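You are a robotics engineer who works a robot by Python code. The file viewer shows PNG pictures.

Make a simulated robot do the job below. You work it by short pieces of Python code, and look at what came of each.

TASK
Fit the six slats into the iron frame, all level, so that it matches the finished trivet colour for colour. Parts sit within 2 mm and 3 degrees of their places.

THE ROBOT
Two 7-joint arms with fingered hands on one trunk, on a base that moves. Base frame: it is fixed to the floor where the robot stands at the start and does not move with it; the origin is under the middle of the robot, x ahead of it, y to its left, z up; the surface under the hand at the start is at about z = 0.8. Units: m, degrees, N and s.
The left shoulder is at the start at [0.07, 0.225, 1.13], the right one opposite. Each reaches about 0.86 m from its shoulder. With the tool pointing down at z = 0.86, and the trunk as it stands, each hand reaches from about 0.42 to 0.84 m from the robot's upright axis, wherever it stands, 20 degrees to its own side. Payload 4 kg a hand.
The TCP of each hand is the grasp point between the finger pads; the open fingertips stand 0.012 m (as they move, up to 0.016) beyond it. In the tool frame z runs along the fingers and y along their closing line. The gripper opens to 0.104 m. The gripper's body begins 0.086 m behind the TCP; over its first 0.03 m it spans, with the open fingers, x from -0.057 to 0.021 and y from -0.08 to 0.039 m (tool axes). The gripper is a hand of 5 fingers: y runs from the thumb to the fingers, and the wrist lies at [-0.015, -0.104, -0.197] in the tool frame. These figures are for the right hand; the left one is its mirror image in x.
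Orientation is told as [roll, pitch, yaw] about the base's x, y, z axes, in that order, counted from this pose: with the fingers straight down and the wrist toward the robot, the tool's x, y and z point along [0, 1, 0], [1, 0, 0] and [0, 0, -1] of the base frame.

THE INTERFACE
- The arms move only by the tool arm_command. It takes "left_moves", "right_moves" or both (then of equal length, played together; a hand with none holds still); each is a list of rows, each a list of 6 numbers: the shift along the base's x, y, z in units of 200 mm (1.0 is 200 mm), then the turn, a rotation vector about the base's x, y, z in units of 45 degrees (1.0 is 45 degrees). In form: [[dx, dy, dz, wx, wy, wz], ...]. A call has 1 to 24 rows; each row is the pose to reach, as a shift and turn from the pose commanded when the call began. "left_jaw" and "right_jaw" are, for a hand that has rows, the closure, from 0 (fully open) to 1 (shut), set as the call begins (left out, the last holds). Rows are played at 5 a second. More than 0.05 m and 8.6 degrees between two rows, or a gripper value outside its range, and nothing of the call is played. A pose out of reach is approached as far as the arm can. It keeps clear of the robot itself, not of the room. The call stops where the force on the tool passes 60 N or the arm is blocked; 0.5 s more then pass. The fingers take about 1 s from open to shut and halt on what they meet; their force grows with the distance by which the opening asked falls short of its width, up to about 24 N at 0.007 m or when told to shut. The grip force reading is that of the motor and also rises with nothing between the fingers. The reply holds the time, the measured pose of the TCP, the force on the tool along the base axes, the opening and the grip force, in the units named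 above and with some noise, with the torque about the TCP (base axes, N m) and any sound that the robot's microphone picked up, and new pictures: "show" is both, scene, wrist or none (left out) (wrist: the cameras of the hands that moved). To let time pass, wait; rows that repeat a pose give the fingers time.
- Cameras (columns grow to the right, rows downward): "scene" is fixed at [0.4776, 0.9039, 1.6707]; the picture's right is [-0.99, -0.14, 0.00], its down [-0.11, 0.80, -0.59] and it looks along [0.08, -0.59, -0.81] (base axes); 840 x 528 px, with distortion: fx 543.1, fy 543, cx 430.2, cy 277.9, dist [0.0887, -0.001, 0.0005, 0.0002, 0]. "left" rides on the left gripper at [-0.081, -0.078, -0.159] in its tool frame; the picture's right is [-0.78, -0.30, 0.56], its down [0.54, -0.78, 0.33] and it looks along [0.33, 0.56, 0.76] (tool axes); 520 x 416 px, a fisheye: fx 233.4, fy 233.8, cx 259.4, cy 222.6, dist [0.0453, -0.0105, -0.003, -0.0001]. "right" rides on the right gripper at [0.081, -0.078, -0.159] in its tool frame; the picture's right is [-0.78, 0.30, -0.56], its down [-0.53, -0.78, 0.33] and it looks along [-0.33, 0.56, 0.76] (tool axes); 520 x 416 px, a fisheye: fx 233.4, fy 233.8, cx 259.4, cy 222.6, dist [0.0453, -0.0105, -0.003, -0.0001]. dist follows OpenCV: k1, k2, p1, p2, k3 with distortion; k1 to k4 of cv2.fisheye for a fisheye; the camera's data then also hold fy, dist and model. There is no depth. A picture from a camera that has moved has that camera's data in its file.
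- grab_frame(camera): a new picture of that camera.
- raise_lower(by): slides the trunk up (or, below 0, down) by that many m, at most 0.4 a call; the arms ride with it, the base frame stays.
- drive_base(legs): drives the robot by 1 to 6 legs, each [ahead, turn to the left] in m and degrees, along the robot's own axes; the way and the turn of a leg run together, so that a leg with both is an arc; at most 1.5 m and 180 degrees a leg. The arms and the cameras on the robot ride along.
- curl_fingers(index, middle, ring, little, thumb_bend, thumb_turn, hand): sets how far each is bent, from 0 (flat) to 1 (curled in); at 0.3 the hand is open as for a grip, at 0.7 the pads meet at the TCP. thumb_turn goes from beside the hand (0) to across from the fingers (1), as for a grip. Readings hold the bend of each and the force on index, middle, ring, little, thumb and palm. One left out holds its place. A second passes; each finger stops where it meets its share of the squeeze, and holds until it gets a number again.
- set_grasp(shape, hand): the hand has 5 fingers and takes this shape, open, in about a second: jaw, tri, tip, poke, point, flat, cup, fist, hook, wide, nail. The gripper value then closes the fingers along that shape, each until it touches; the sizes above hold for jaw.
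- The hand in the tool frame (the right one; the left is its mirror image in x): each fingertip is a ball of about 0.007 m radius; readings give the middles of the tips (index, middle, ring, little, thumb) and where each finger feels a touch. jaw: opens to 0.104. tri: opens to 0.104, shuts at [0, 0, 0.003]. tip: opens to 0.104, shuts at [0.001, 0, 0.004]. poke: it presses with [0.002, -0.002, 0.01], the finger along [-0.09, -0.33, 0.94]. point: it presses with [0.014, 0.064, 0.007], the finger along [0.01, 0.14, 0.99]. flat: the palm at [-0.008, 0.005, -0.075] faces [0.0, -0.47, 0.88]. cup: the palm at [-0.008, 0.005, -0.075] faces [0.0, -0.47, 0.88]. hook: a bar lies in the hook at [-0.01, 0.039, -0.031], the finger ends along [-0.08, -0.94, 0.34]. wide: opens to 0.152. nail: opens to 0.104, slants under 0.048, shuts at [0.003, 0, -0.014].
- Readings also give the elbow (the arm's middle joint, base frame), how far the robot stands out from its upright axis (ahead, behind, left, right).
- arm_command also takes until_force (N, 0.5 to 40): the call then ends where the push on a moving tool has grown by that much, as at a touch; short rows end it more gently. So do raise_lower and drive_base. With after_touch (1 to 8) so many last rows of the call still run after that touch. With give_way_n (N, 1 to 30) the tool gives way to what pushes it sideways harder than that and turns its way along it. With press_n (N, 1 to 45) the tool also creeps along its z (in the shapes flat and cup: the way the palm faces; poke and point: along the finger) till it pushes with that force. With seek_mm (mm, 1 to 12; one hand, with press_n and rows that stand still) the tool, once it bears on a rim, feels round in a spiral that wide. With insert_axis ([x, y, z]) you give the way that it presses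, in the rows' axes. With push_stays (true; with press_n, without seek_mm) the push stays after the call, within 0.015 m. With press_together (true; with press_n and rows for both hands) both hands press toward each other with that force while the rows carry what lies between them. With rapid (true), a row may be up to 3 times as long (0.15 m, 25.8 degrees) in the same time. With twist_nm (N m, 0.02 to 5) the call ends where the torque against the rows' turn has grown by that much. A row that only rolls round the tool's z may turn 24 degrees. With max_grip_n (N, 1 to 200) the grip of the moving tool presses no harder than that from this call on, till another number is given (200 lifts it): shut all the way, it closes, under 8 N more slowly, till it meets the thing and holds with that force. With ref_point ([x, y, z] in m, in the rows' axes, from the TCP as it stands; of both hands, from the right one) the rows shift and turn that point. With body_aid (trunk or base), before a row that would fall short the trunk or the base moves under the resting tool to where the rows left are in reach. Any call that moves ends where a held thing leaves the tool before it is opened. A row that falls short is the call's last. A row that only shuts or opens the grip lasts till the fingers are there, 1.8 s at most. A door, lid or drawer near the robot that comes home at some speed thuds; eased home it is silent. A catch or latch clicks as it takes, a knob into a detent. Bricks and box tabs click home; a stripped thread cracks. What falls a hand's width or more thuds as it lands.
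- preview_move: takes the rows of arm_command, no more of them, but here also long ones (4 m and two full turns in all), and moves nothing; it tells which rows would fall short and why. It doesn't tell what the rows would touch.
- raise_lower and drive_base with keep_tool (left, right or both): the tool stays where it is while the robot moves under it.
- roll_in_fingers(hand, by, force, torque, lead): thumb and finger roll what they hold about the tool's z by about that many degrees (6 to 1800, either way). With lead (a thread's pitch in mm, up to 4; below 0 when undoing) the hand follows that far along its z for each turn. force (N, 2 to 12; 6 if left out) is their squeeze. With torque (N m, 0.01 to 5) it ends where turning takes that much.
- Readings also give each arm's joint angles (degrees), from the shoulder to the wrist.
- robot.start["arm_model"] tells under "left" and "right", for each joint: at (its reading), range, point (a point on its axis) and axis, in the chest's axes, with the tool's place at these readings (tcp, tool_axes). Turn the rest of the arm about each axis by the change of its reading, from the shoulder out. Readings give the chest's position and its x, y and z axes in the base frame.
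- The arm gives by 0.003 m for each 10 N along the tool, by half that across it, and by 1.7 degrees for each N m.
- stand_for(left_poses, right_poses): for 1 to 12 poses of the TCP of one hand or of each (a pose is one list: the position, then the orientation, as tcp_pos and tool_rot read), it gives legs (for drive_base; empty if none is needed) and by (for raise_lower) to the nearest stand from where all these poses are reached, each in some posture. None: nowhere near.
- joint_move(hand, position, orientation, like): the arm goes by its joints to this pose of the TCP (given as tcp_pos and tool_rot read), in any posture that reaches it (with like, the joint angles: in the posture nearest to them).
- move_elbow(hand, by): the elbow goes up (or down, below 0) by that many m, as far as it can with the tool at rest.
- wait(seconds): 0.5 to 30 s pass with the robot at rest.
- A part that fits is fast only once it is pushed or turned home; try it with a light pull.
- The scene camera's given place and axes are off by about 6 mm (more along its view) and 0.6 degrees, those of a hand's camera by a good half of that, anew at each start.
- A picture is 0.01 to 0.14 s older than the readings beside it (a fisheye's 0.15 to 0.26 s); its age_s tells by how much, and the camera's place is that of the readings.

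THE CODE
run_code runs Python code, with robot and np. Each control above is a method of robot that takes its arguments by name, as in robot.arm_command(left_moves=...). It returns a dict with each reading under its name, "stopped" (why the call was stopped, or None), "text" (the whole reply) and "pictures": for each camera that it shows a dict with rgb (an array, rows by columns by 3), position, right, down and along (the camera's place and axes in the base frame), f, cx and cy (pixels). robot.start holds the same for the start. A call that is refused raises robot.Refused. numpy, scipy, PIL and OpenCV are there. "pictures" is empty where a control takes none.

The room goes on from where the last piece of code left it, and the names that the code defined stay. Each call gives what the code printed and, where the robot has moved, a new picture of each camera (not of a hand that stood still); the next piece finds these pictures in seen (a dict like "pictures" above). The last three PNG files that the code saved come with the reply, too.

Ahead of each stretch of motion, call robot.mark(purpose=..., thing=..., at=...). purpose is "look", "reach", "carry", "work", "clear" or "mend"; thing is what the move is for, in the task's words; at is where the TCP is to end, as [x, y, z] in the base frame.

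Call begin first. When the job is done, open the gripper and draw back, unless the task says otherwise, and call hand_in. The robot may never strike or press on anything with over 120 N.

Request:
begin()

```text
The code runs in /workdir/runs/start0.
t: 0.0
left_tcp_pos: [0.3614, 0.4918, 1.1266]
left_tool_rot: [-0.1, 0.0, -0.1]
left_ft_force: [-0.4, 0.2, -0.3]
left_torque: [0.03, 0.02, -0.02]
left_finger_gap: 0.1037
left_gripper_force: 0.0
left_shape: jaw
left_bend: [0.3, 0.3, 0.3, 0.3, 0.3, 0.97]
left_finger forces: [0.0, 0.0, 0.1, 0.0, 0.0, 0.1]
left_fingertips: [[-0.0062, 0.058, 0.0025], [0.0115, 0.0589, 0.0041], [0.0275, 0.0594, 0.0005], [0.0434, 0.0567, -0.0188], [-0.0006, -0.059, 0.0021]]
left_joint angles: [-1.2, 77.2, 54.4, 112.3, 86.3, -108.0, 12.3]
left_elbow: [0.0809, 0.5502, 1.0748]
right_tcp_pos: [0.5551, 0.0301, 1.0965]
right_tool_rot: [0.0, 0.0, 0.0]
right_ft_force: [0.0, 1.1, 0.8]
right_torque: [-0.05, -0.01, -0.01]
right_finger_gap: 0.1038
right_gripper_force: 0.1
right_shape: jaw
right_bend: [0.3, 0.3, 0.3, 0.3, 0.3, 0.97]
right_finger forces: [0.0, 0.0, 0.0, 0.1, 0.0, 0.0]
right_fingertips: [[0.0053, 0.058, 0.0027], [-0.0111, 0.0585, 0.0041], [-0.0283, 0.0595, 0.0], [-0.0427, 0.0572, -0.0189], [0.0002, -0.0584, 0.0014]]
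right_joint angles: [100.6, 11.8, -74.0, 90.7, -116.1, 99.4, -107.0]
right_elbow: [0.3886, -0.2734, 1.1943]
trunk travel left (down, up): [-0.625, 0.315]
robot x, y, heading: [0.0005, -0.0037, 0.0]
stands out: [0.631, 0.27, 0.613, 0.34]
chest position: [-0.0005, 0.0003, 1.1296]
chest axes: [[1.0, 0.0, -0.0002], [0.0, 1.0, -0.0002], [0.0002, 0.0002, 1.0]]
at 0 s; pictures: scene, right, left
```

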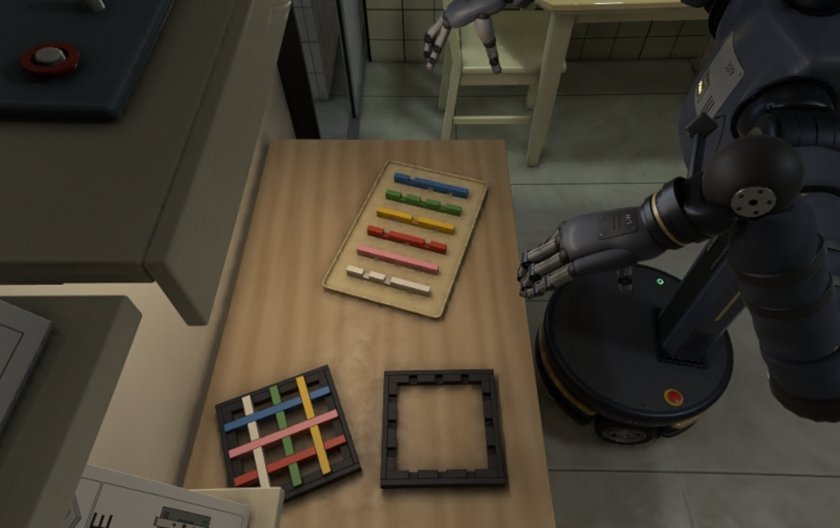

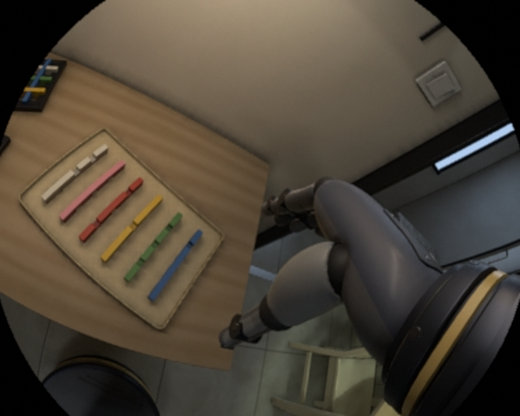

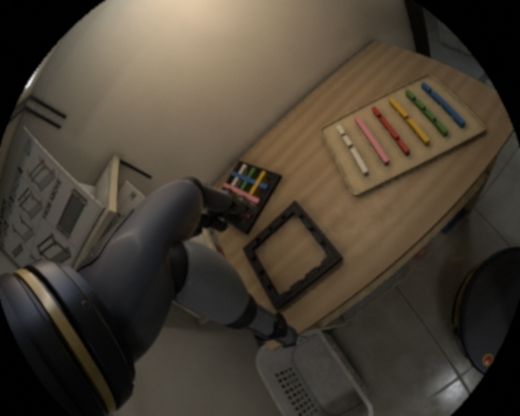

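```python
from PIL import Image
import cv2, numpy as np
st=robot.start
print(st.keys())
for k,v in st['pictures'].items():
    print(k,{kk:(vv if kk!='rgb' else vv.shape) for kk,vv in v.items()})
print(st['arm_model'])
def crop(img,x0,y0,x1,y1,s,name):
    c=img[y0:y1,x0:x1]
    c=cv2.resize(c,None,fx=s,fy=s,interpolation=cv2.INTER_CUBIC)
    Image.fromarray(c).save(name)
im=st['pictures']['scene']['rgb']
crop(im,310,150,500,330,6,'a.png')
crop(im,205,355,375,510,7,'b.png')
crop(im,370,355,520,500,7,'c.png')
```

```text
dict_keys(['stopped', 'text', 't', 'left_tcp_pos', 'left_tool_rot', 'left_ft_force', 'left_torque', 'left_finger_gap', 'left_gripper_force', 'left_shape', 'left_bend', 'left_finger forces', 'left_fingertips', 'left_joint angles', 'left_elbow', 'right_tcp_pos', 'right_tool_rot', 'right_ft_force', 'right_torque', 'right_finger_gap', 'right_gripper_force', 'right_shape', 'right_bend', 'right_finger forces', 'right_fingertips', 'right_joint angles', 'right_elbow', 'trunk travel left (down, up)', 'robot x, y, heading', 'stands out', 'chest position', 'chest axes', 'pictures', 'arm_model'])
scene {'position': array([0.4776, 0.9039, 1.6707]), 'right': array([-0.9907, -0.1362,  0.    ]), 'down': array([-0.1098,  0.7985, -0.5919]), 'along': array([ 0.0806, -0.5864, -0.806 ]), 'f': 543.1, 'cx': 430.2, 'cy': 277.9, 'fy': 543.0, 'dist': array([ 0.0887, -0.001 ,  0.0005,  0.0002,  0.    ]), 'model': 'radial', 'age_s': 0.104, 'rgb': (528, 840, 3)}
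right {'position': array([0.4762, 0.111 , 1.2528]), 'right': array([ 0.2955, -0.7756,  0.5577]), 'down': array([-0.777 , -0.5347, -0.3321]), 'along': array([ 0.5558, -0.3353, -0.7607]), 'f': 233.4, 'cx': 259.4, 'cy': 222.6, 'fy': 233.8, 'dist': array([ 0.0453, -0.0105, -0.003 , -0.0001]), 'model': 'fisheye', 'age_s': 0.24, 'rgb': (416, 520, 3)}
left {'position': array([0.2839, 0.4112, 1.2867]), 'right': array([-0.2959, -0.7772, -0.5553]), 'down': array([-0.7773,  0.5338, -0.3329]), 'along': array([ 0.5551,  0.3332, -0.7621]), 'f': 233.4, 'cx': 259.4, 'cy': 222.6, 'fy': 233.8, 'dist': array([ 0.0453, -0.0105, -0.003 , -0.0001]), 'model': 'fisheye', 'age_s': 0.198, 'rgb': (416, 520, 3)}
{'left': {'at': [-1.24, 77.18, 54.43, 112.28, 86.33, -108.01, 12.3], 'range': [[-66.0, 170.0], [-23.0, 147.0], [-147.0, 147.0], [2.0, 144.0], [-164.0, 164.0], [-115.0, 115.0], [-172.0, 172.0]], 'point': [[0.0698, 0.1548, 0.0001], [0.0698, 0.2248, 0.0001], [0.0694, 0.3213, -0.0218], [0.0802, 0.5502, -0.0574], [0.1398, 0.5495, 0.0244], [0.257, 0.5067, 0.1943], [0.2901, 0.5067, 0.1504]], 'axis': [[0.0, -1.0, -0.0002], [0.9998, 0.0, -0.0215], [0.0048, -0.9751, 0.2217], [0.801, -0.129, -0.5846], [-0.5558, 0.2028, -0.8062], [-0.1708, -0.977, -0.1279], [-0.6019, 0.0007, 0.7985]], 'slides': [False, False, False, False, False, False, False], 'tcp': [0.3614, 0.4916, -0.0029], 'tool_axes': [[0.0008, 1.0, -0.0003], [1.0, -0.0008, 0.0002], [0.0002, -0.0003, -1.0]]}, 'right': {'at': [100.56, 11.84, -74.03, 90.67, -116.09, 99.42, -107.03], 'range': [[-66.0, 170.0], [-23.0, 147.0], [-147.0, 147.0], [2.0, 144.0], [-164.0, 164.0], [-115.0, 115.0], [-172.0, 172.0]], 'point': [[0.0698, -0.1552, 0.0], [0.0698, -0.2252, 0.0], [0.1651, -0.2456, 0.0178], [0.3902, -0.2742, 0.0654], [0.4226, -0.1845, 0.0993], [0.4505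, 0.0144, 0.1635], [0.4836, 0.0144, 0.1196]], 'axis': [[0.0, -1.0, -0.0002], [0.1834, 0.0002, -0.983], [0.9621, -0.2053, 0.1795], [-0.2318, -0.2695, 0.9347], [0.1323, 0.9432, 0.3047], [-0.7636, 0.293, -0.5754], [0.6019, 0.0001, -0.7986]], 'slides': [False, False, False, False, False, False, False], 'tcp': [0.5549, 0.0294, -0.0337], 'tool_axes': [[0.0, 1.0, 0.0001], [1.0, 0.0, 0.0001], [0.0001, 0.0001, -1.0]]}}
at 0 s; pictures: a.png, b.png, c.png
```

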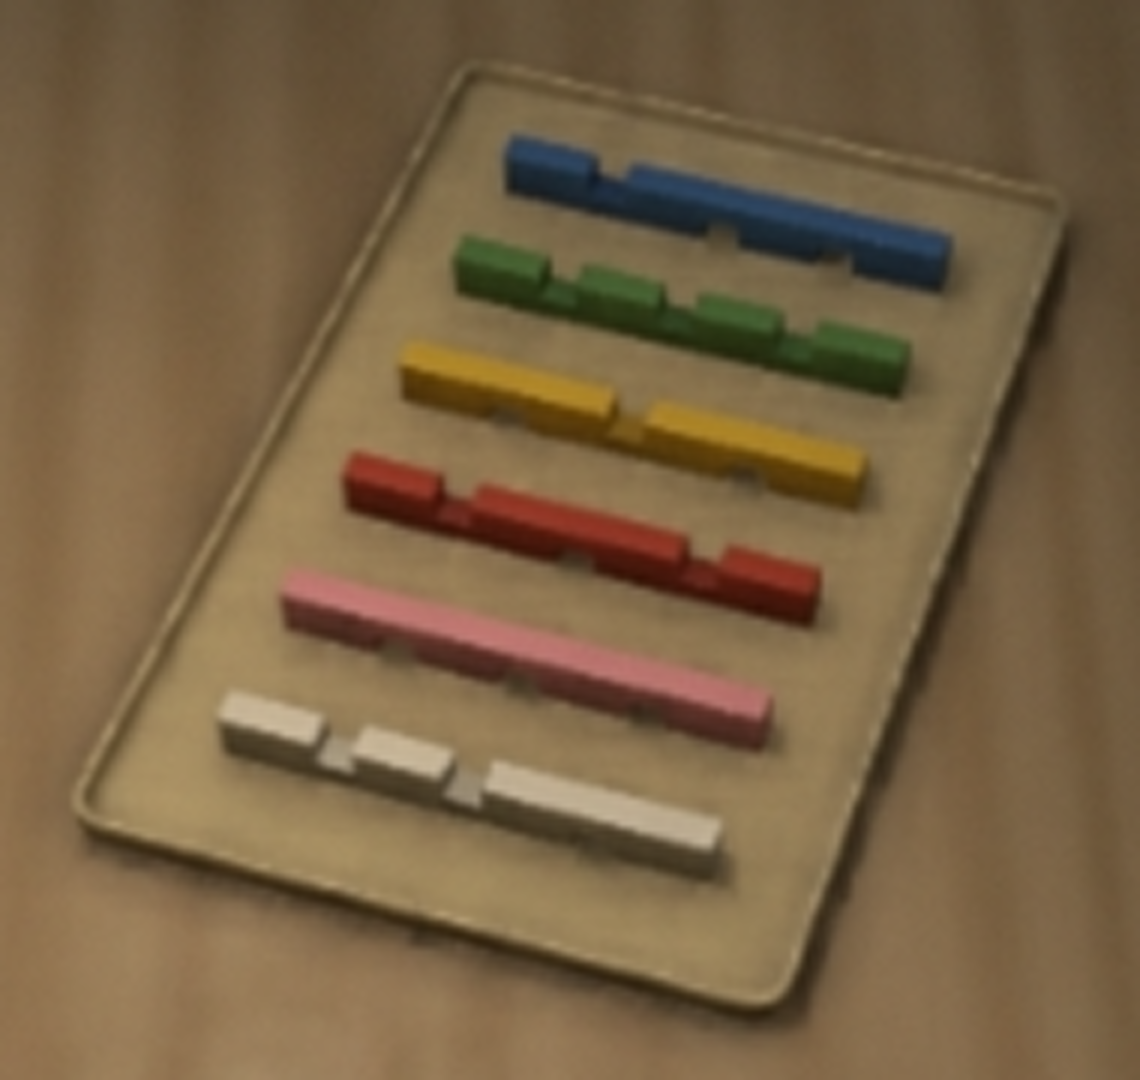

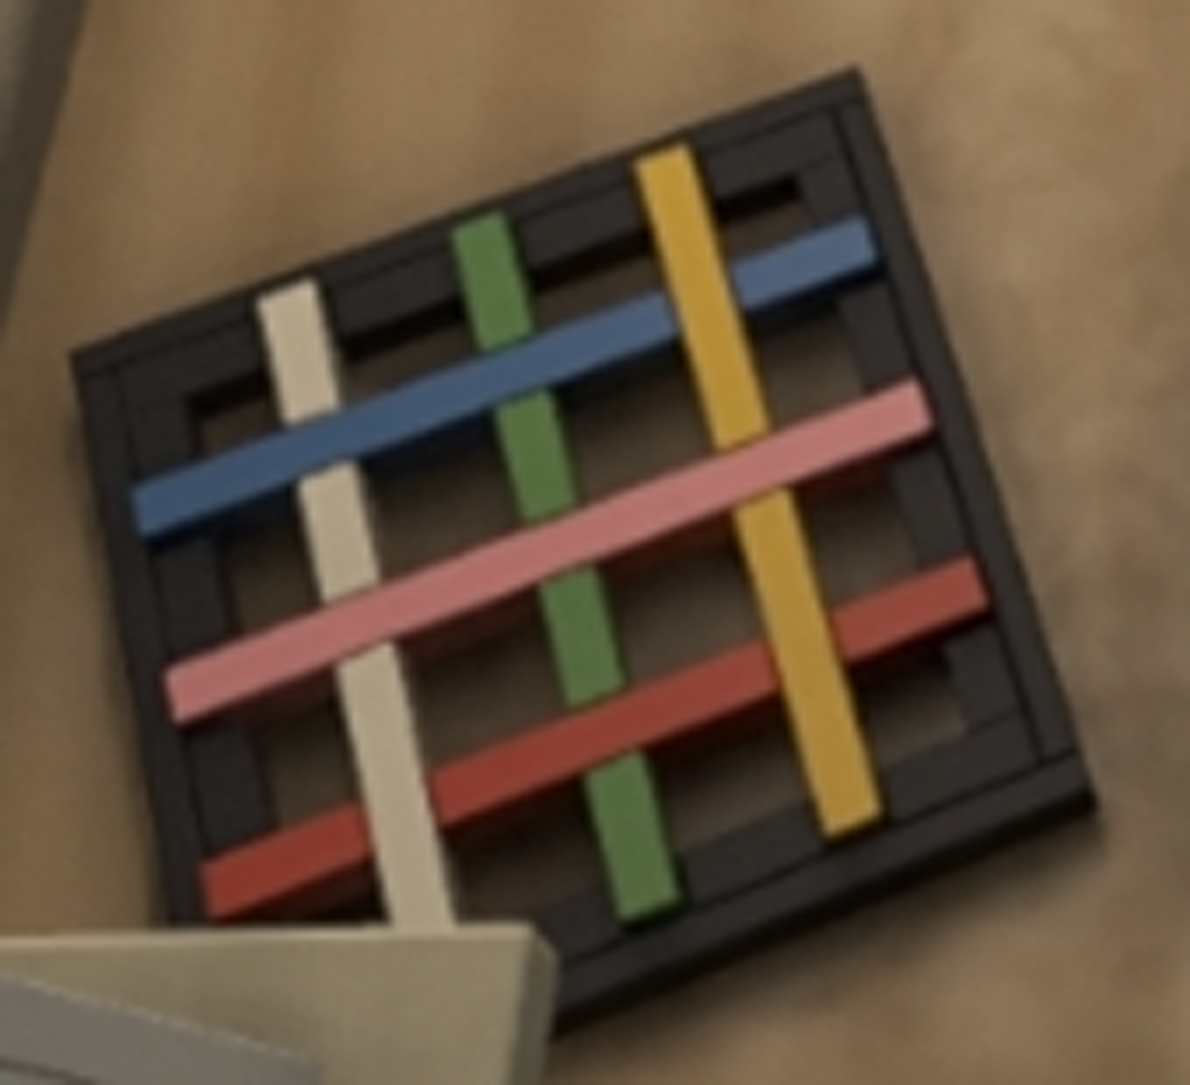

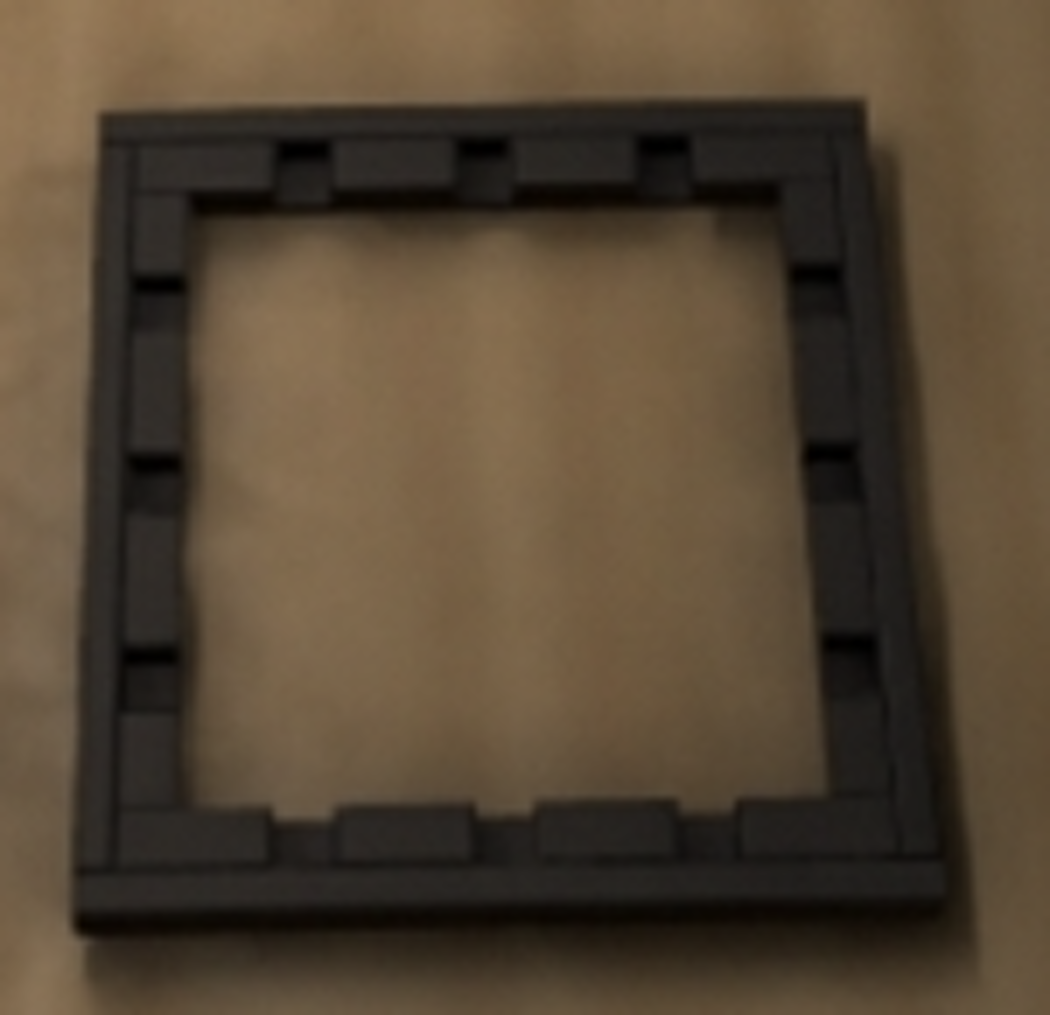

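```python
import time
from scipy.spatial.transform import Rotation as Rot
from scipy.optimize import least_squares
from scipy import ndimage as ndi
np.set_printoptions(precision=4,suppress=True,linewidth=170)
r=robot.grab_frame(camera='scene')
print(r.keys()); print(r['text'])
def avg(cam,n=8):
    L=[robot.grab_frame(camera=cam)['pictures'][cam] for i in range(n)]
    p=dict(L[0]); p['rgb']=np.mean([l['rgb'].astype(np.float32) for l in L],0)
    for k in ['position','right','down','along']:
        p[k]=np.mean([l[k] for l in L],0)
    p['std']=np.std([l['position'] for l in L],0)
    return p
S0=avg('scene',10); L0=avg('left',10); R0=avg('right',10)
print(L0['std'],R0['std'],L0['position'],R0['position'])
def show(p,box,s,name,gam=1.0,gain=1.0,pts=None,segs=None):
    x0,y0,x1,y1=box
    c=np.clip(p['rgb'][y0:y1,x0:x1].astype(np.float32)*gain/255,0,1)**gam*255
    c=np.clip(cv2.resize(c,None,fx=s,fy=s,interpolation=cv2.INTER_CUBIC),0,255).astype(np.uint8).copy()
    T=lambda q:(int(round(((q[0]-x0+.5)*s-.5)*16)),int(round(((q[1]-y0+.5)*s-.5)*16)))
    if segs is not None:
        for sg in segs:
            for a,b in zip(sg[:-1],sg[1:]): cv2.line(c,T(a),T(b),(0,255,255),1,cv2.LINE_AA,4)
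    if pts is not None:
        for q in pts: cv2.circle(c,T(q),40,(255,0,255),-1,cv2.LINE_AA,4)
    Image.fromarray(c).save(name)
show(L0,(200,140,370,320),6,'a.png',gam=.6)
show(L0,(310,60,500,210),6,'b.png',gam=.7)
show(R0,(0,110,240,340),5,'c.png',gam=.8)
```

```text
dict_keys(['stopped', 'text', 'taken', 'pictures'])
taken
[0. 0. 0.] [0. 0. 0.] [0.2839 0.4112 1.2867] [0.4762 0.111  1.2528]
at 0 s; pictures: a.png, b.png, c.png
```

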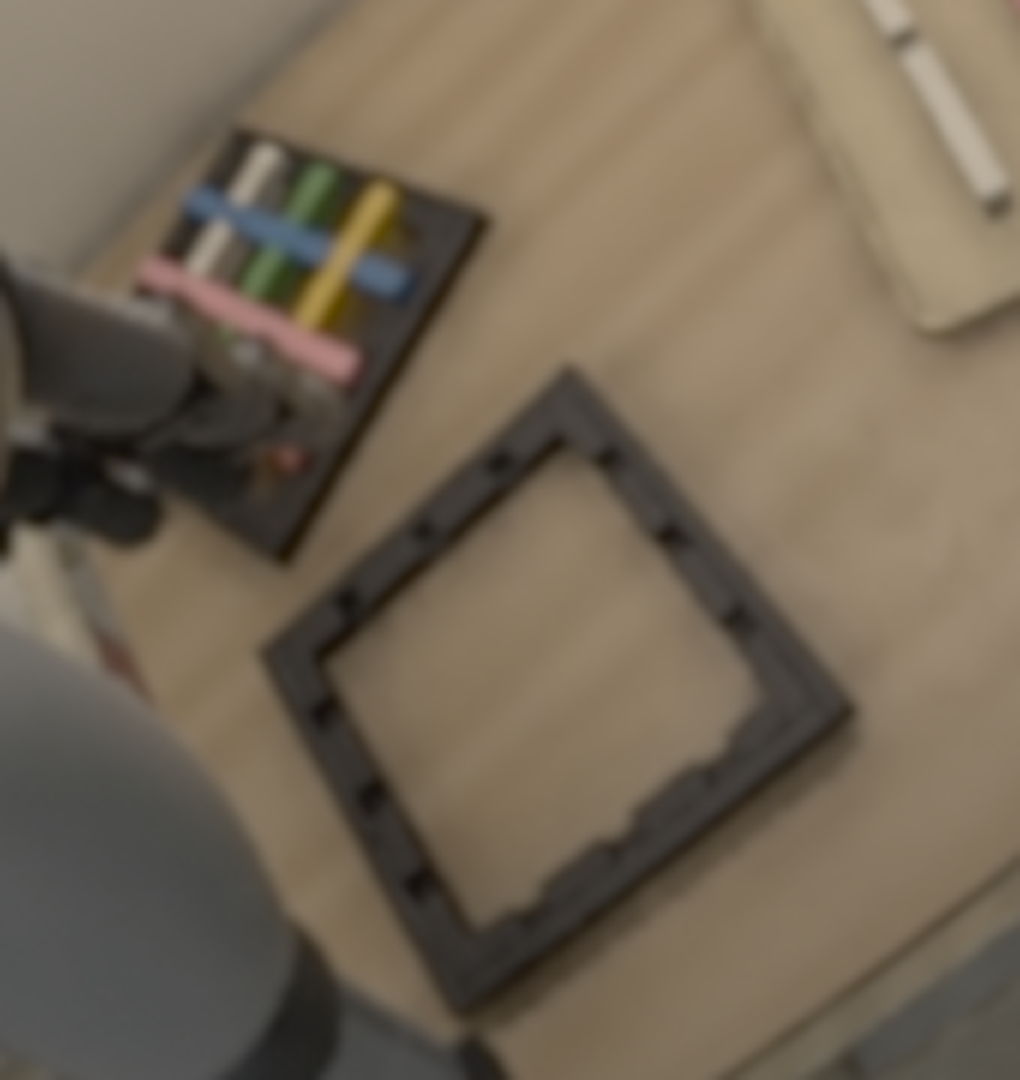

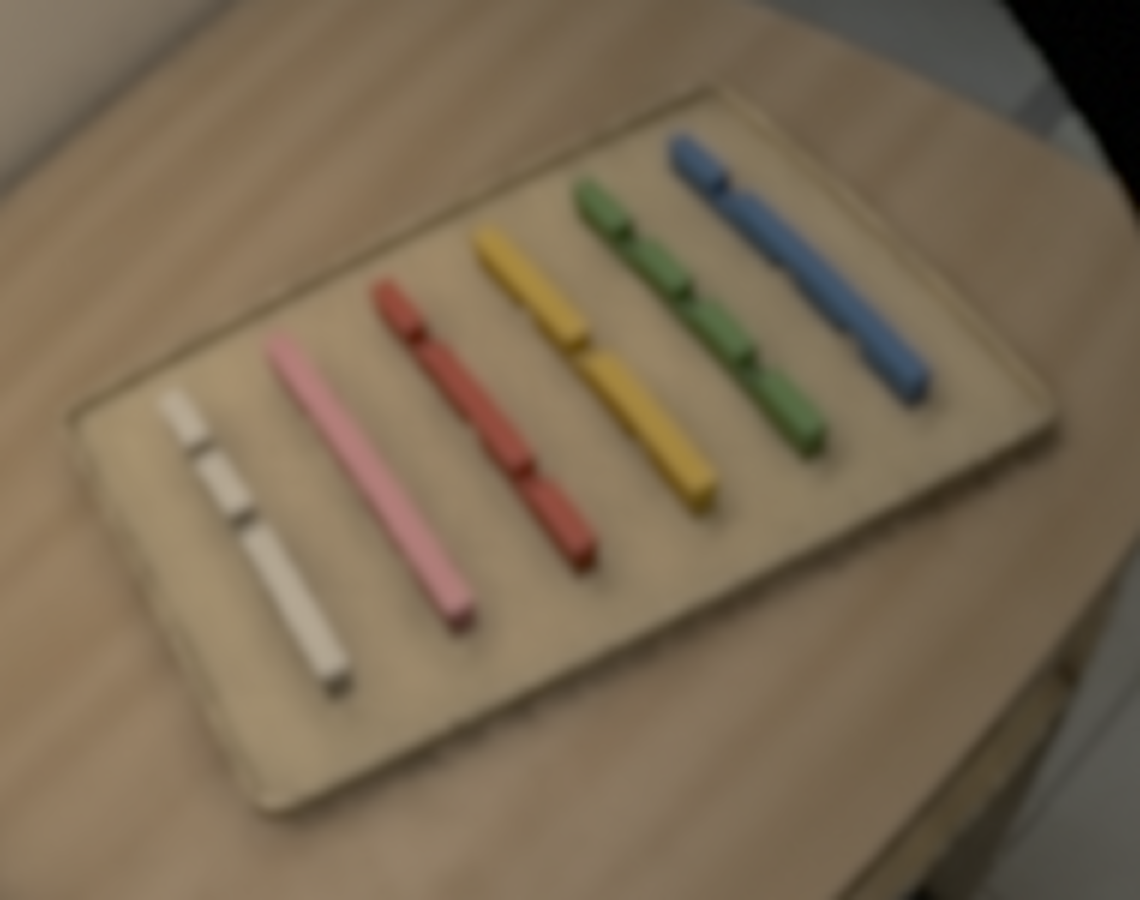

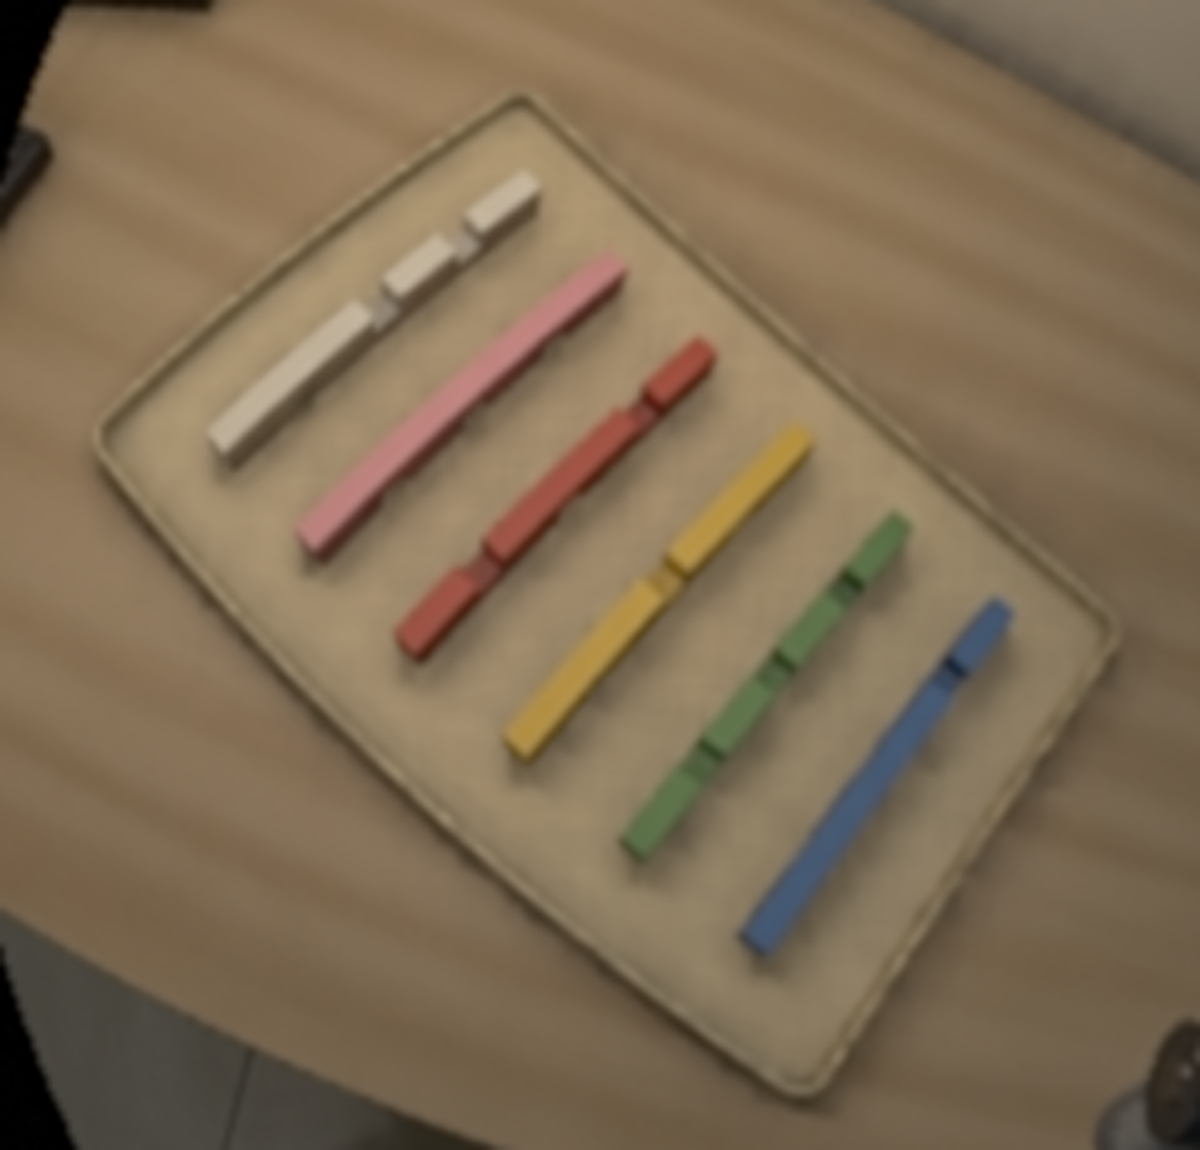

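```python
def camRt(p):
    Rm=np.array([p['right'],p['down'],p['along']],float)
    u,s,vt=np.linalg.svd(Rm); Rm=u@vt
    return Rm,np.array(p['position'],float)
def projc(p,Xc):
    Xc=np.atleast_2d(Xc); d=p['dist']
    if p['model']=='fisheye':
        rr=np.hypot(Xc[:,0],Xc[:,1])+1e-12; th=np.arctan2(rr,Xc[:,2])
        td=th*(1+d[0]*th**2+d[1]*th**4+d[2]*th**6+d[3]*th**8)
        x=Xc[:,0]/rr*td; y=Xc[:,1]/rr*td
    else:
        a=Xc[:,0]/Xc[:,2]; b=Xc[:,1]/Xc[:,2]; r2=a*a+b*b
        k=1+d[0]*r2+d[1]*r2**2+d[4]*r2**3
        x=a*k+2*d[2]*a*b+d[3]*(r2+2*a*a); y=b*k+d[2]*(r2+2*b*b)+2*d[3]*a*b
    return np.stack([p['f']*x+p['cx'],p['fy']*y+p['cy']],1)
def camC(p,e=None):
    Rm,t=camRt(p)
    if e is not None:
        t=t+Rm.T@np.asarray(e[:3]); Rm=Rot.from_rotvec(e[3:6]).as_matrix().T@Rm
    return Rm,t
def proj(p,X,e=None):
    Rm,t=camC(p,e)
    return projc(p,(np.atleast_2d(X)-t)@Rm.T)
def rays(p,uv,e=None):
    uv=np.atleast_2d(np.asarray(uv,float)); d=np.asarray(p['dist'],float)
    if p['model']=='fisheye':
        x=(uv[:,0]-p['cx'])/p['f']; y=(uv[:,1]-p['cy'])/p['fy']; td=np.hypot(x,y)+1e-12; th=td.copy()
        for i in range(12): th=td/(1+d[0]*th**2+d[1]*th**4+d[2]*th**6+d[3]*th**8)
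        v=np.stack([x/td*np.sin(th),y/td*np.sin(th),np.cos(th)],1)
    else:
        K=np.array([[p['f'],0,p['cx']],[0,p['fy'],p['cy']],[0,0,1]])
        q=cv2.undistortPoints(uv.reshape(-1,1,2),K,d).reshape(-1,2)
        v=np.c_[q,np.ones(len(q))]; v/=np.linalg.norm(v,axis=1,keepdims=True)
    Rm,t=camC(p,e)
    return t,v@Rm
def onz(p,uv,z,e=None):
    t,v=rays(p,uv,e); return t+v*((z-t[2])/v[:,2])[:,None]
def tri(obs):
    A=np.zeros((3,3));b=np.zeros(3)
    for p,uv in obs:
        t,v=rays(p,uv);v=v[0];M=np.eye(3)-np.outer(v,v);A+=M;b+=M@t
    X=np.linalg.solve(A,b); return X,[np.round(proj(p,X)[0]-uv,1) for p,uv in obs]
U=lambda x0,y0,s:(lambda x,y:np.array([x0+(x+.5)/s-.5,y0+(y+.5)/s-.5]))
sa=U(310,150,6); la=U(310,60,6); ra=U(0,110,5)
ends={'blue':[(sa(512,147),la(680,143),ra(1000,606)),(sa(948,245),la(918,382),ra(755,943))],
'green':[(sa(461,249),la(585,185),ra(902,517)),(sa(907,353),la(815,437),ra(632,848))],
'yellow':[(sa(408,354),la(485,233),ra(802,429)),(sa(865,463),la(704,490),ra(517,748))],
'red':[(sa(351,464),la(383,285),ra(708,344)),(sa(819,579),la(585,549),ra(408,642))],
'pink':[(sa(288,580),la(278,338),ra(618,259)),(sa(770,703),la(461,610),ra(309,542))],
'white':[(sa(226,702),la(170,393),ra(533,178)),(sa(720,832),la(337,672),ra(218,441))]}
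for k,v in ends.items():
    P=[tri(list(zip([S0,L0,R0],o))) for o in v]
    d=P[0][0]-P[1][0]
    print(k,P[0][0],P[1][0],np.linalg.norm(d),np.degrees(np.arctan2(d[1],d[0])),P[0][1],P[1][1])
sc=U(370,355,7); lb=U(200,140,6)
for a,b in [(sc(100,113),lb(570,366)),(sc(865,99),lb(856,706)),(sc(946,897),lb(466,1018)),(sc(74,907),lb(262,655))]:
    print(tri([(S0,a),(L0,b)]))
sb=U(205,355,7)
for a,b in [(sb(70,355),lb(238,128)),(sb(858,66),lb(492,214)),(sb(1092,785),lb(282,560))]:
    print(tri([(S0,a),(L0,b)]))
show(S0,(370,355,520,500),7,'a.png',gam=.55)
show(S0,(205,355,375,510),7,'b.png',gam=.55)
show(L0,(0,0,520,416),2,'c.png',gam=.6)
```

```text
blue [0.6736 0.0457 0.8491] [0.517  0.0692 0.846 ] 0.15845510741917498 -8.563783464405832 [array([-0.4,  2.1]), array([ 1. , -1.9]), array([-0.8, -0.1])] [array([-2.3,  1.6]), array([ 1.9, -1.6]), array([-2.1,  1. ])]
green [0.6836 0.0956 0.8474] [0.5253 0.1199 0.843 ] 0.1601658079829451 -8.710892308877918 [array([-0.6,  1.6]), array([ 1. , -1.5]), array([-0.9, -0. ])] [array([-1.9,  1.5]), array([ 1.9, -1.5]), array([-1.9,  0.6])]
yellow [0.6926 0.1466 0.8462] [0.5342 0.1701 0.8417] 0.16026518817166582 -8.458825683981935 [array([-0.5,  1.5]), array([ 1.1, -1.3]), array([-0.8, -0.3])] [array([-1.9,  1.2]), array([ 2. , -1.1]), array([-1.9,  0.2])]
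red [0.7022 0.1968 0.8437] [0.5433 0.2216 0.8405] 0.16087327796313766 -8.902151070224688 [array([-0.4,  1.6]), array([ 1.2, -1.3]), array([-0.7, -0.6])] [array([-1.8,  1.2]), array([ 1.9, -1.1]), array([-1.9,  0.2])]
pink [0.7122 0.2479 0.8422] [0.5523 0.2731 0.8386] 0.16188409527909356 -8.953983276891169 [array([-0. ,  1.6]), array([ 1.2, -1.1]), array([-0.5, -0.8])] [array([-1.6,  1.1]), array([ 2. , -0.9]), array([-1.7, -0.4])]
white [0.7209 0.2999 0.8422] [0.5606 0.3252 0.8389] 0.1622919517960592 -8.96755059600527 [array([-0. ,  1.6]), array([ 1.4, -1. ]), array([-0.4, -1.1])] [array([-1.2,  0.9]), array([ 1.6, -0.8]), array([-1.3, -0.2])]
(array([0.6105, 0.5011, 0.8344]), [array([0.9, 1.1]), array([ 0., -1.])])
(array([0.4293, 0.4682, 0.8306]), [array([-0., -0.]), array([0., 0.])])
(array([0.3993, 0.649 , 0.8208]), [array([0.2, 0.1]), array([-0. , -0.2])])
(array([0.5814, 0.6801, 0.8275]), [array([1.4, 1.4]), array([ 0. , -1.1])])
(array([0.8663, 0.5971, 0.8326]), [array([1.6, 2.6]), array([ 0. , -1.5])])
(array([0.7088, 0.5002, 0.8288]), [array([1.3, 2. ]), array([ 0. , -1.5])])
(array([0.6175, 0.6577, 0.8251]), [array([0.6, 0.7]), array([ 0. , -0.5])])
at 0 s; pictures: a.png, b.png, c.png
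```

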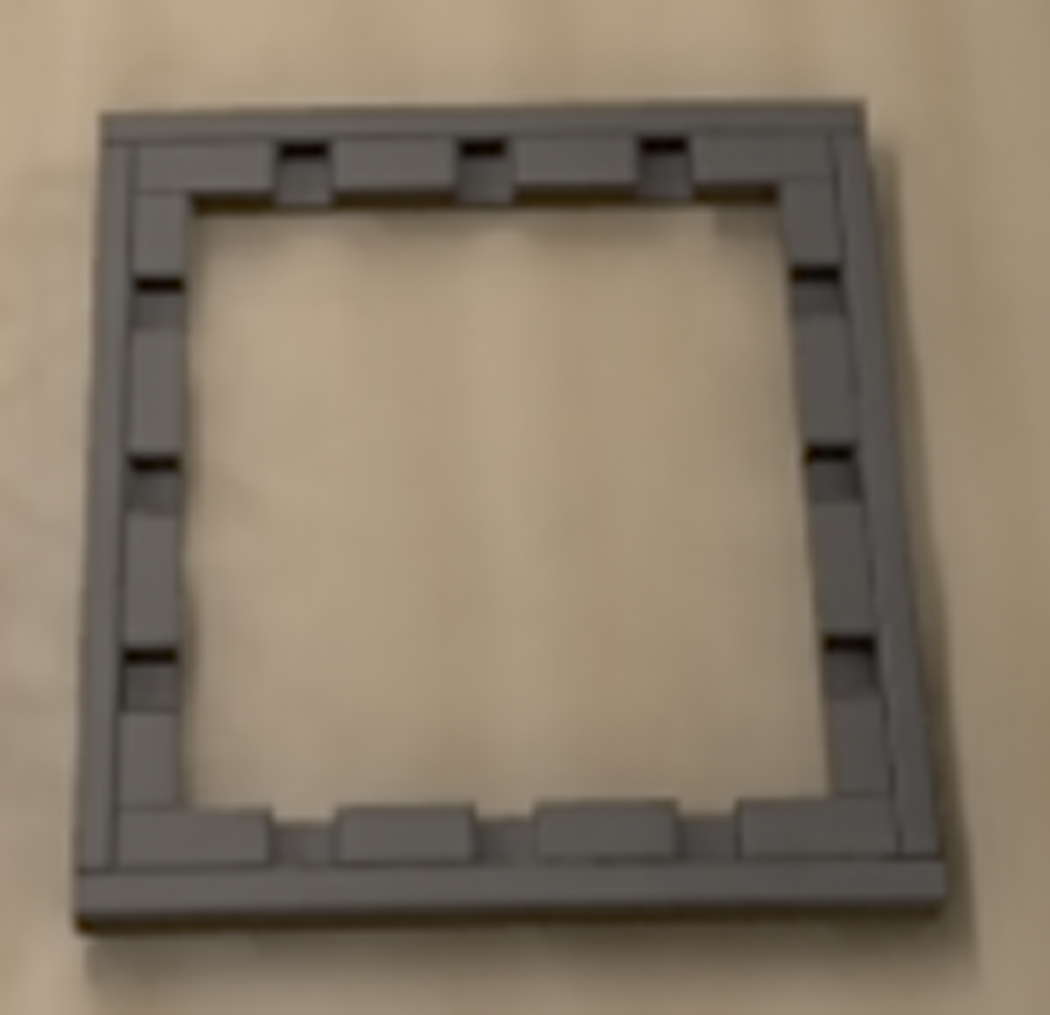

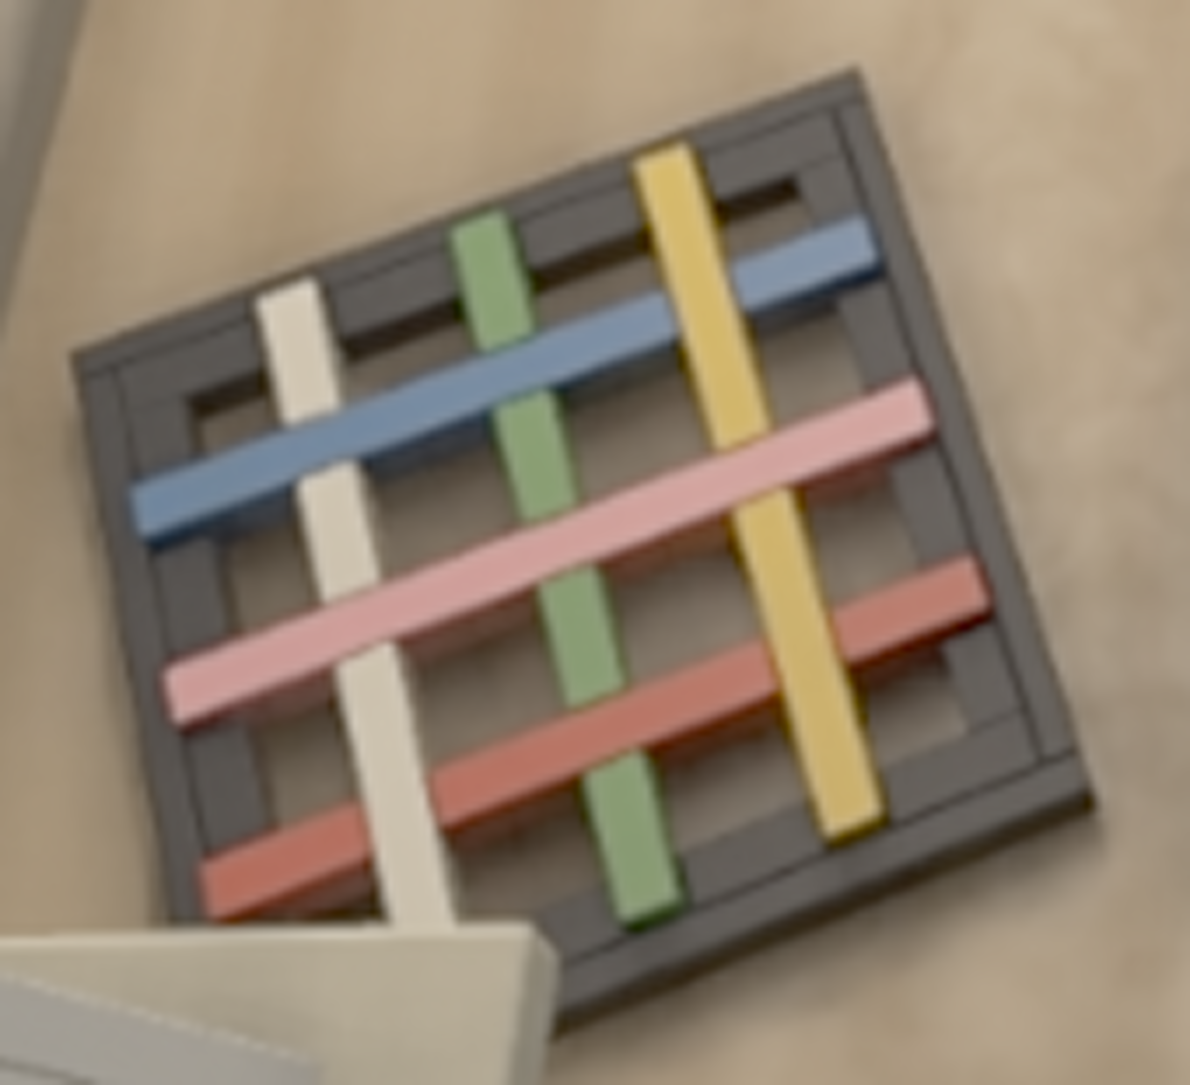

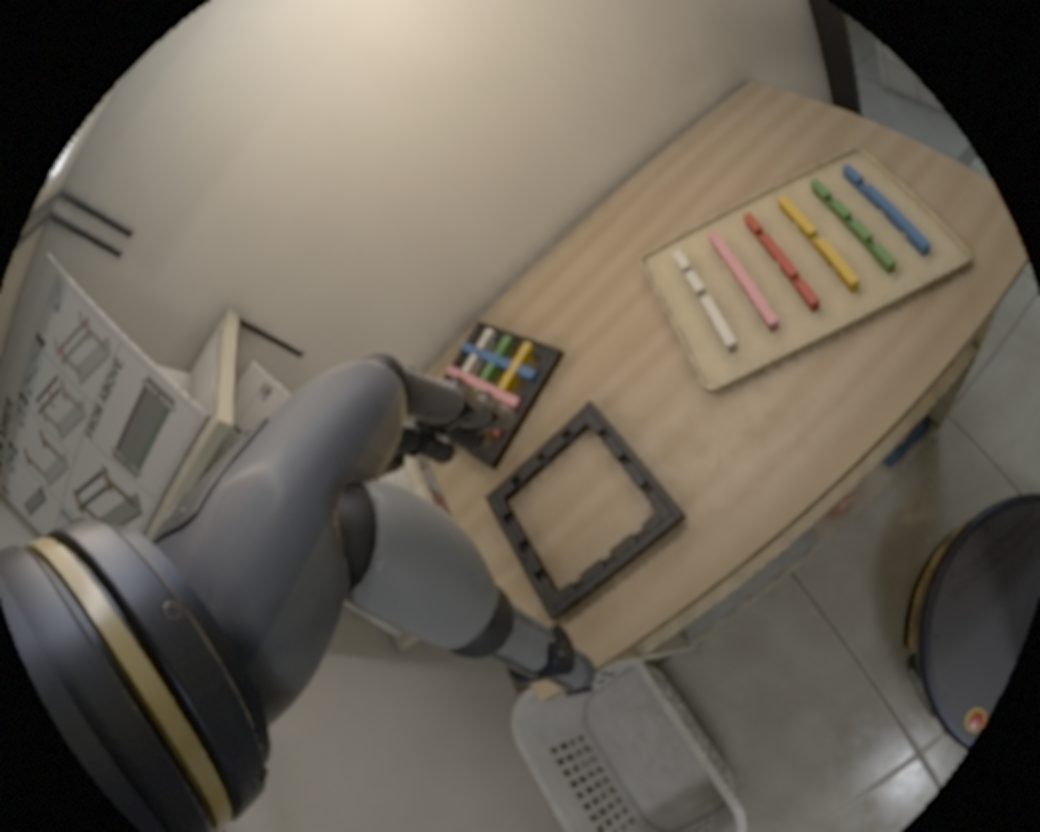

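```python
show(L0,(0,80,200,340),4,'a.png',gam=.7)
show(S0,(0,200,330,528),3,'b.png',gam=.8)
show(R0,(0,0,520,416),2,'c.png',gam=.7)
print(tri([(S0,np.array([280,488.])),(L0,np.array([117,156.]))]))
print(tri([(S0,np.array([280,488.])),(L0,np.array([113,212.]))]))
print(tri([(S0,np.array([88,466.])),(L0,np.array([25,128.]))]))
print(tri([(S0,np.array([270,140.])),(L0,np.array([375,41.])),(R0,np.array([270,164.]))]))
print(onz(S0,[[270,140],[504,140],[553,527],[180,490]],0.82))
for z in [0.9,1.0,1.1,1.2,1.3,1.4]: print(z,onz(S0,[[281,488],[140,305],[205,322],[293,2]],z)[:,:2].ravel())
```

```text
(array([0.6674, 0.7382, 1.1615]), [array([-24.5, -53.7]), array([-3.5, 26.4])])
(array([0.6337, 0.7787, 1.1372]), [array([2.6, 3.2]), array([ 0. , -1.8])])
(array([0.705 , 0.7967, 1.3668]), [array([-23. , -67.8]), array([-0.2, 20.3])])
(array([ 0.9822, -0.0422,  0.8264]), [array([0.3, 3.9]), array([ 0.9, -2.1]), array([ 0. , -0.6])])
[[ 0.9909 -0.0626  0.82  ]
 [ 0.4447 -0.1404  0.82  ]
 [ 0.3286  0.6987  0.82  ]
 [ 0.8755  0.7198  0.82  ]]
0.9 [ 0.7064  0.7194  1.0244  0.464   0.908   0.4822  1.0469 -0.5209]
1.0 [ 0.6767  0.7434  0.9534  0.521   0.8521  0.5369  0.973  -0.336 ]
1.1 [ 0.647   0.7673  0.8825  0.5781  0.7963  0.5916  0.8991 -0.1512]
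1.2 [0.6173 0.7912 0.8115 0.6352 0.7404 0.6463 0.8253 0.0337]
1.3 [0.5877 0.8152 0.7406 0.6923 0.6846 0.701  0.7514 0.2186]
1.4 [0.558  0.8391 0.6696 0.7494 0.6288 0.7558 0.6775 0.4034]
at 0 s; pictures: a.png, b.png, c.png
```

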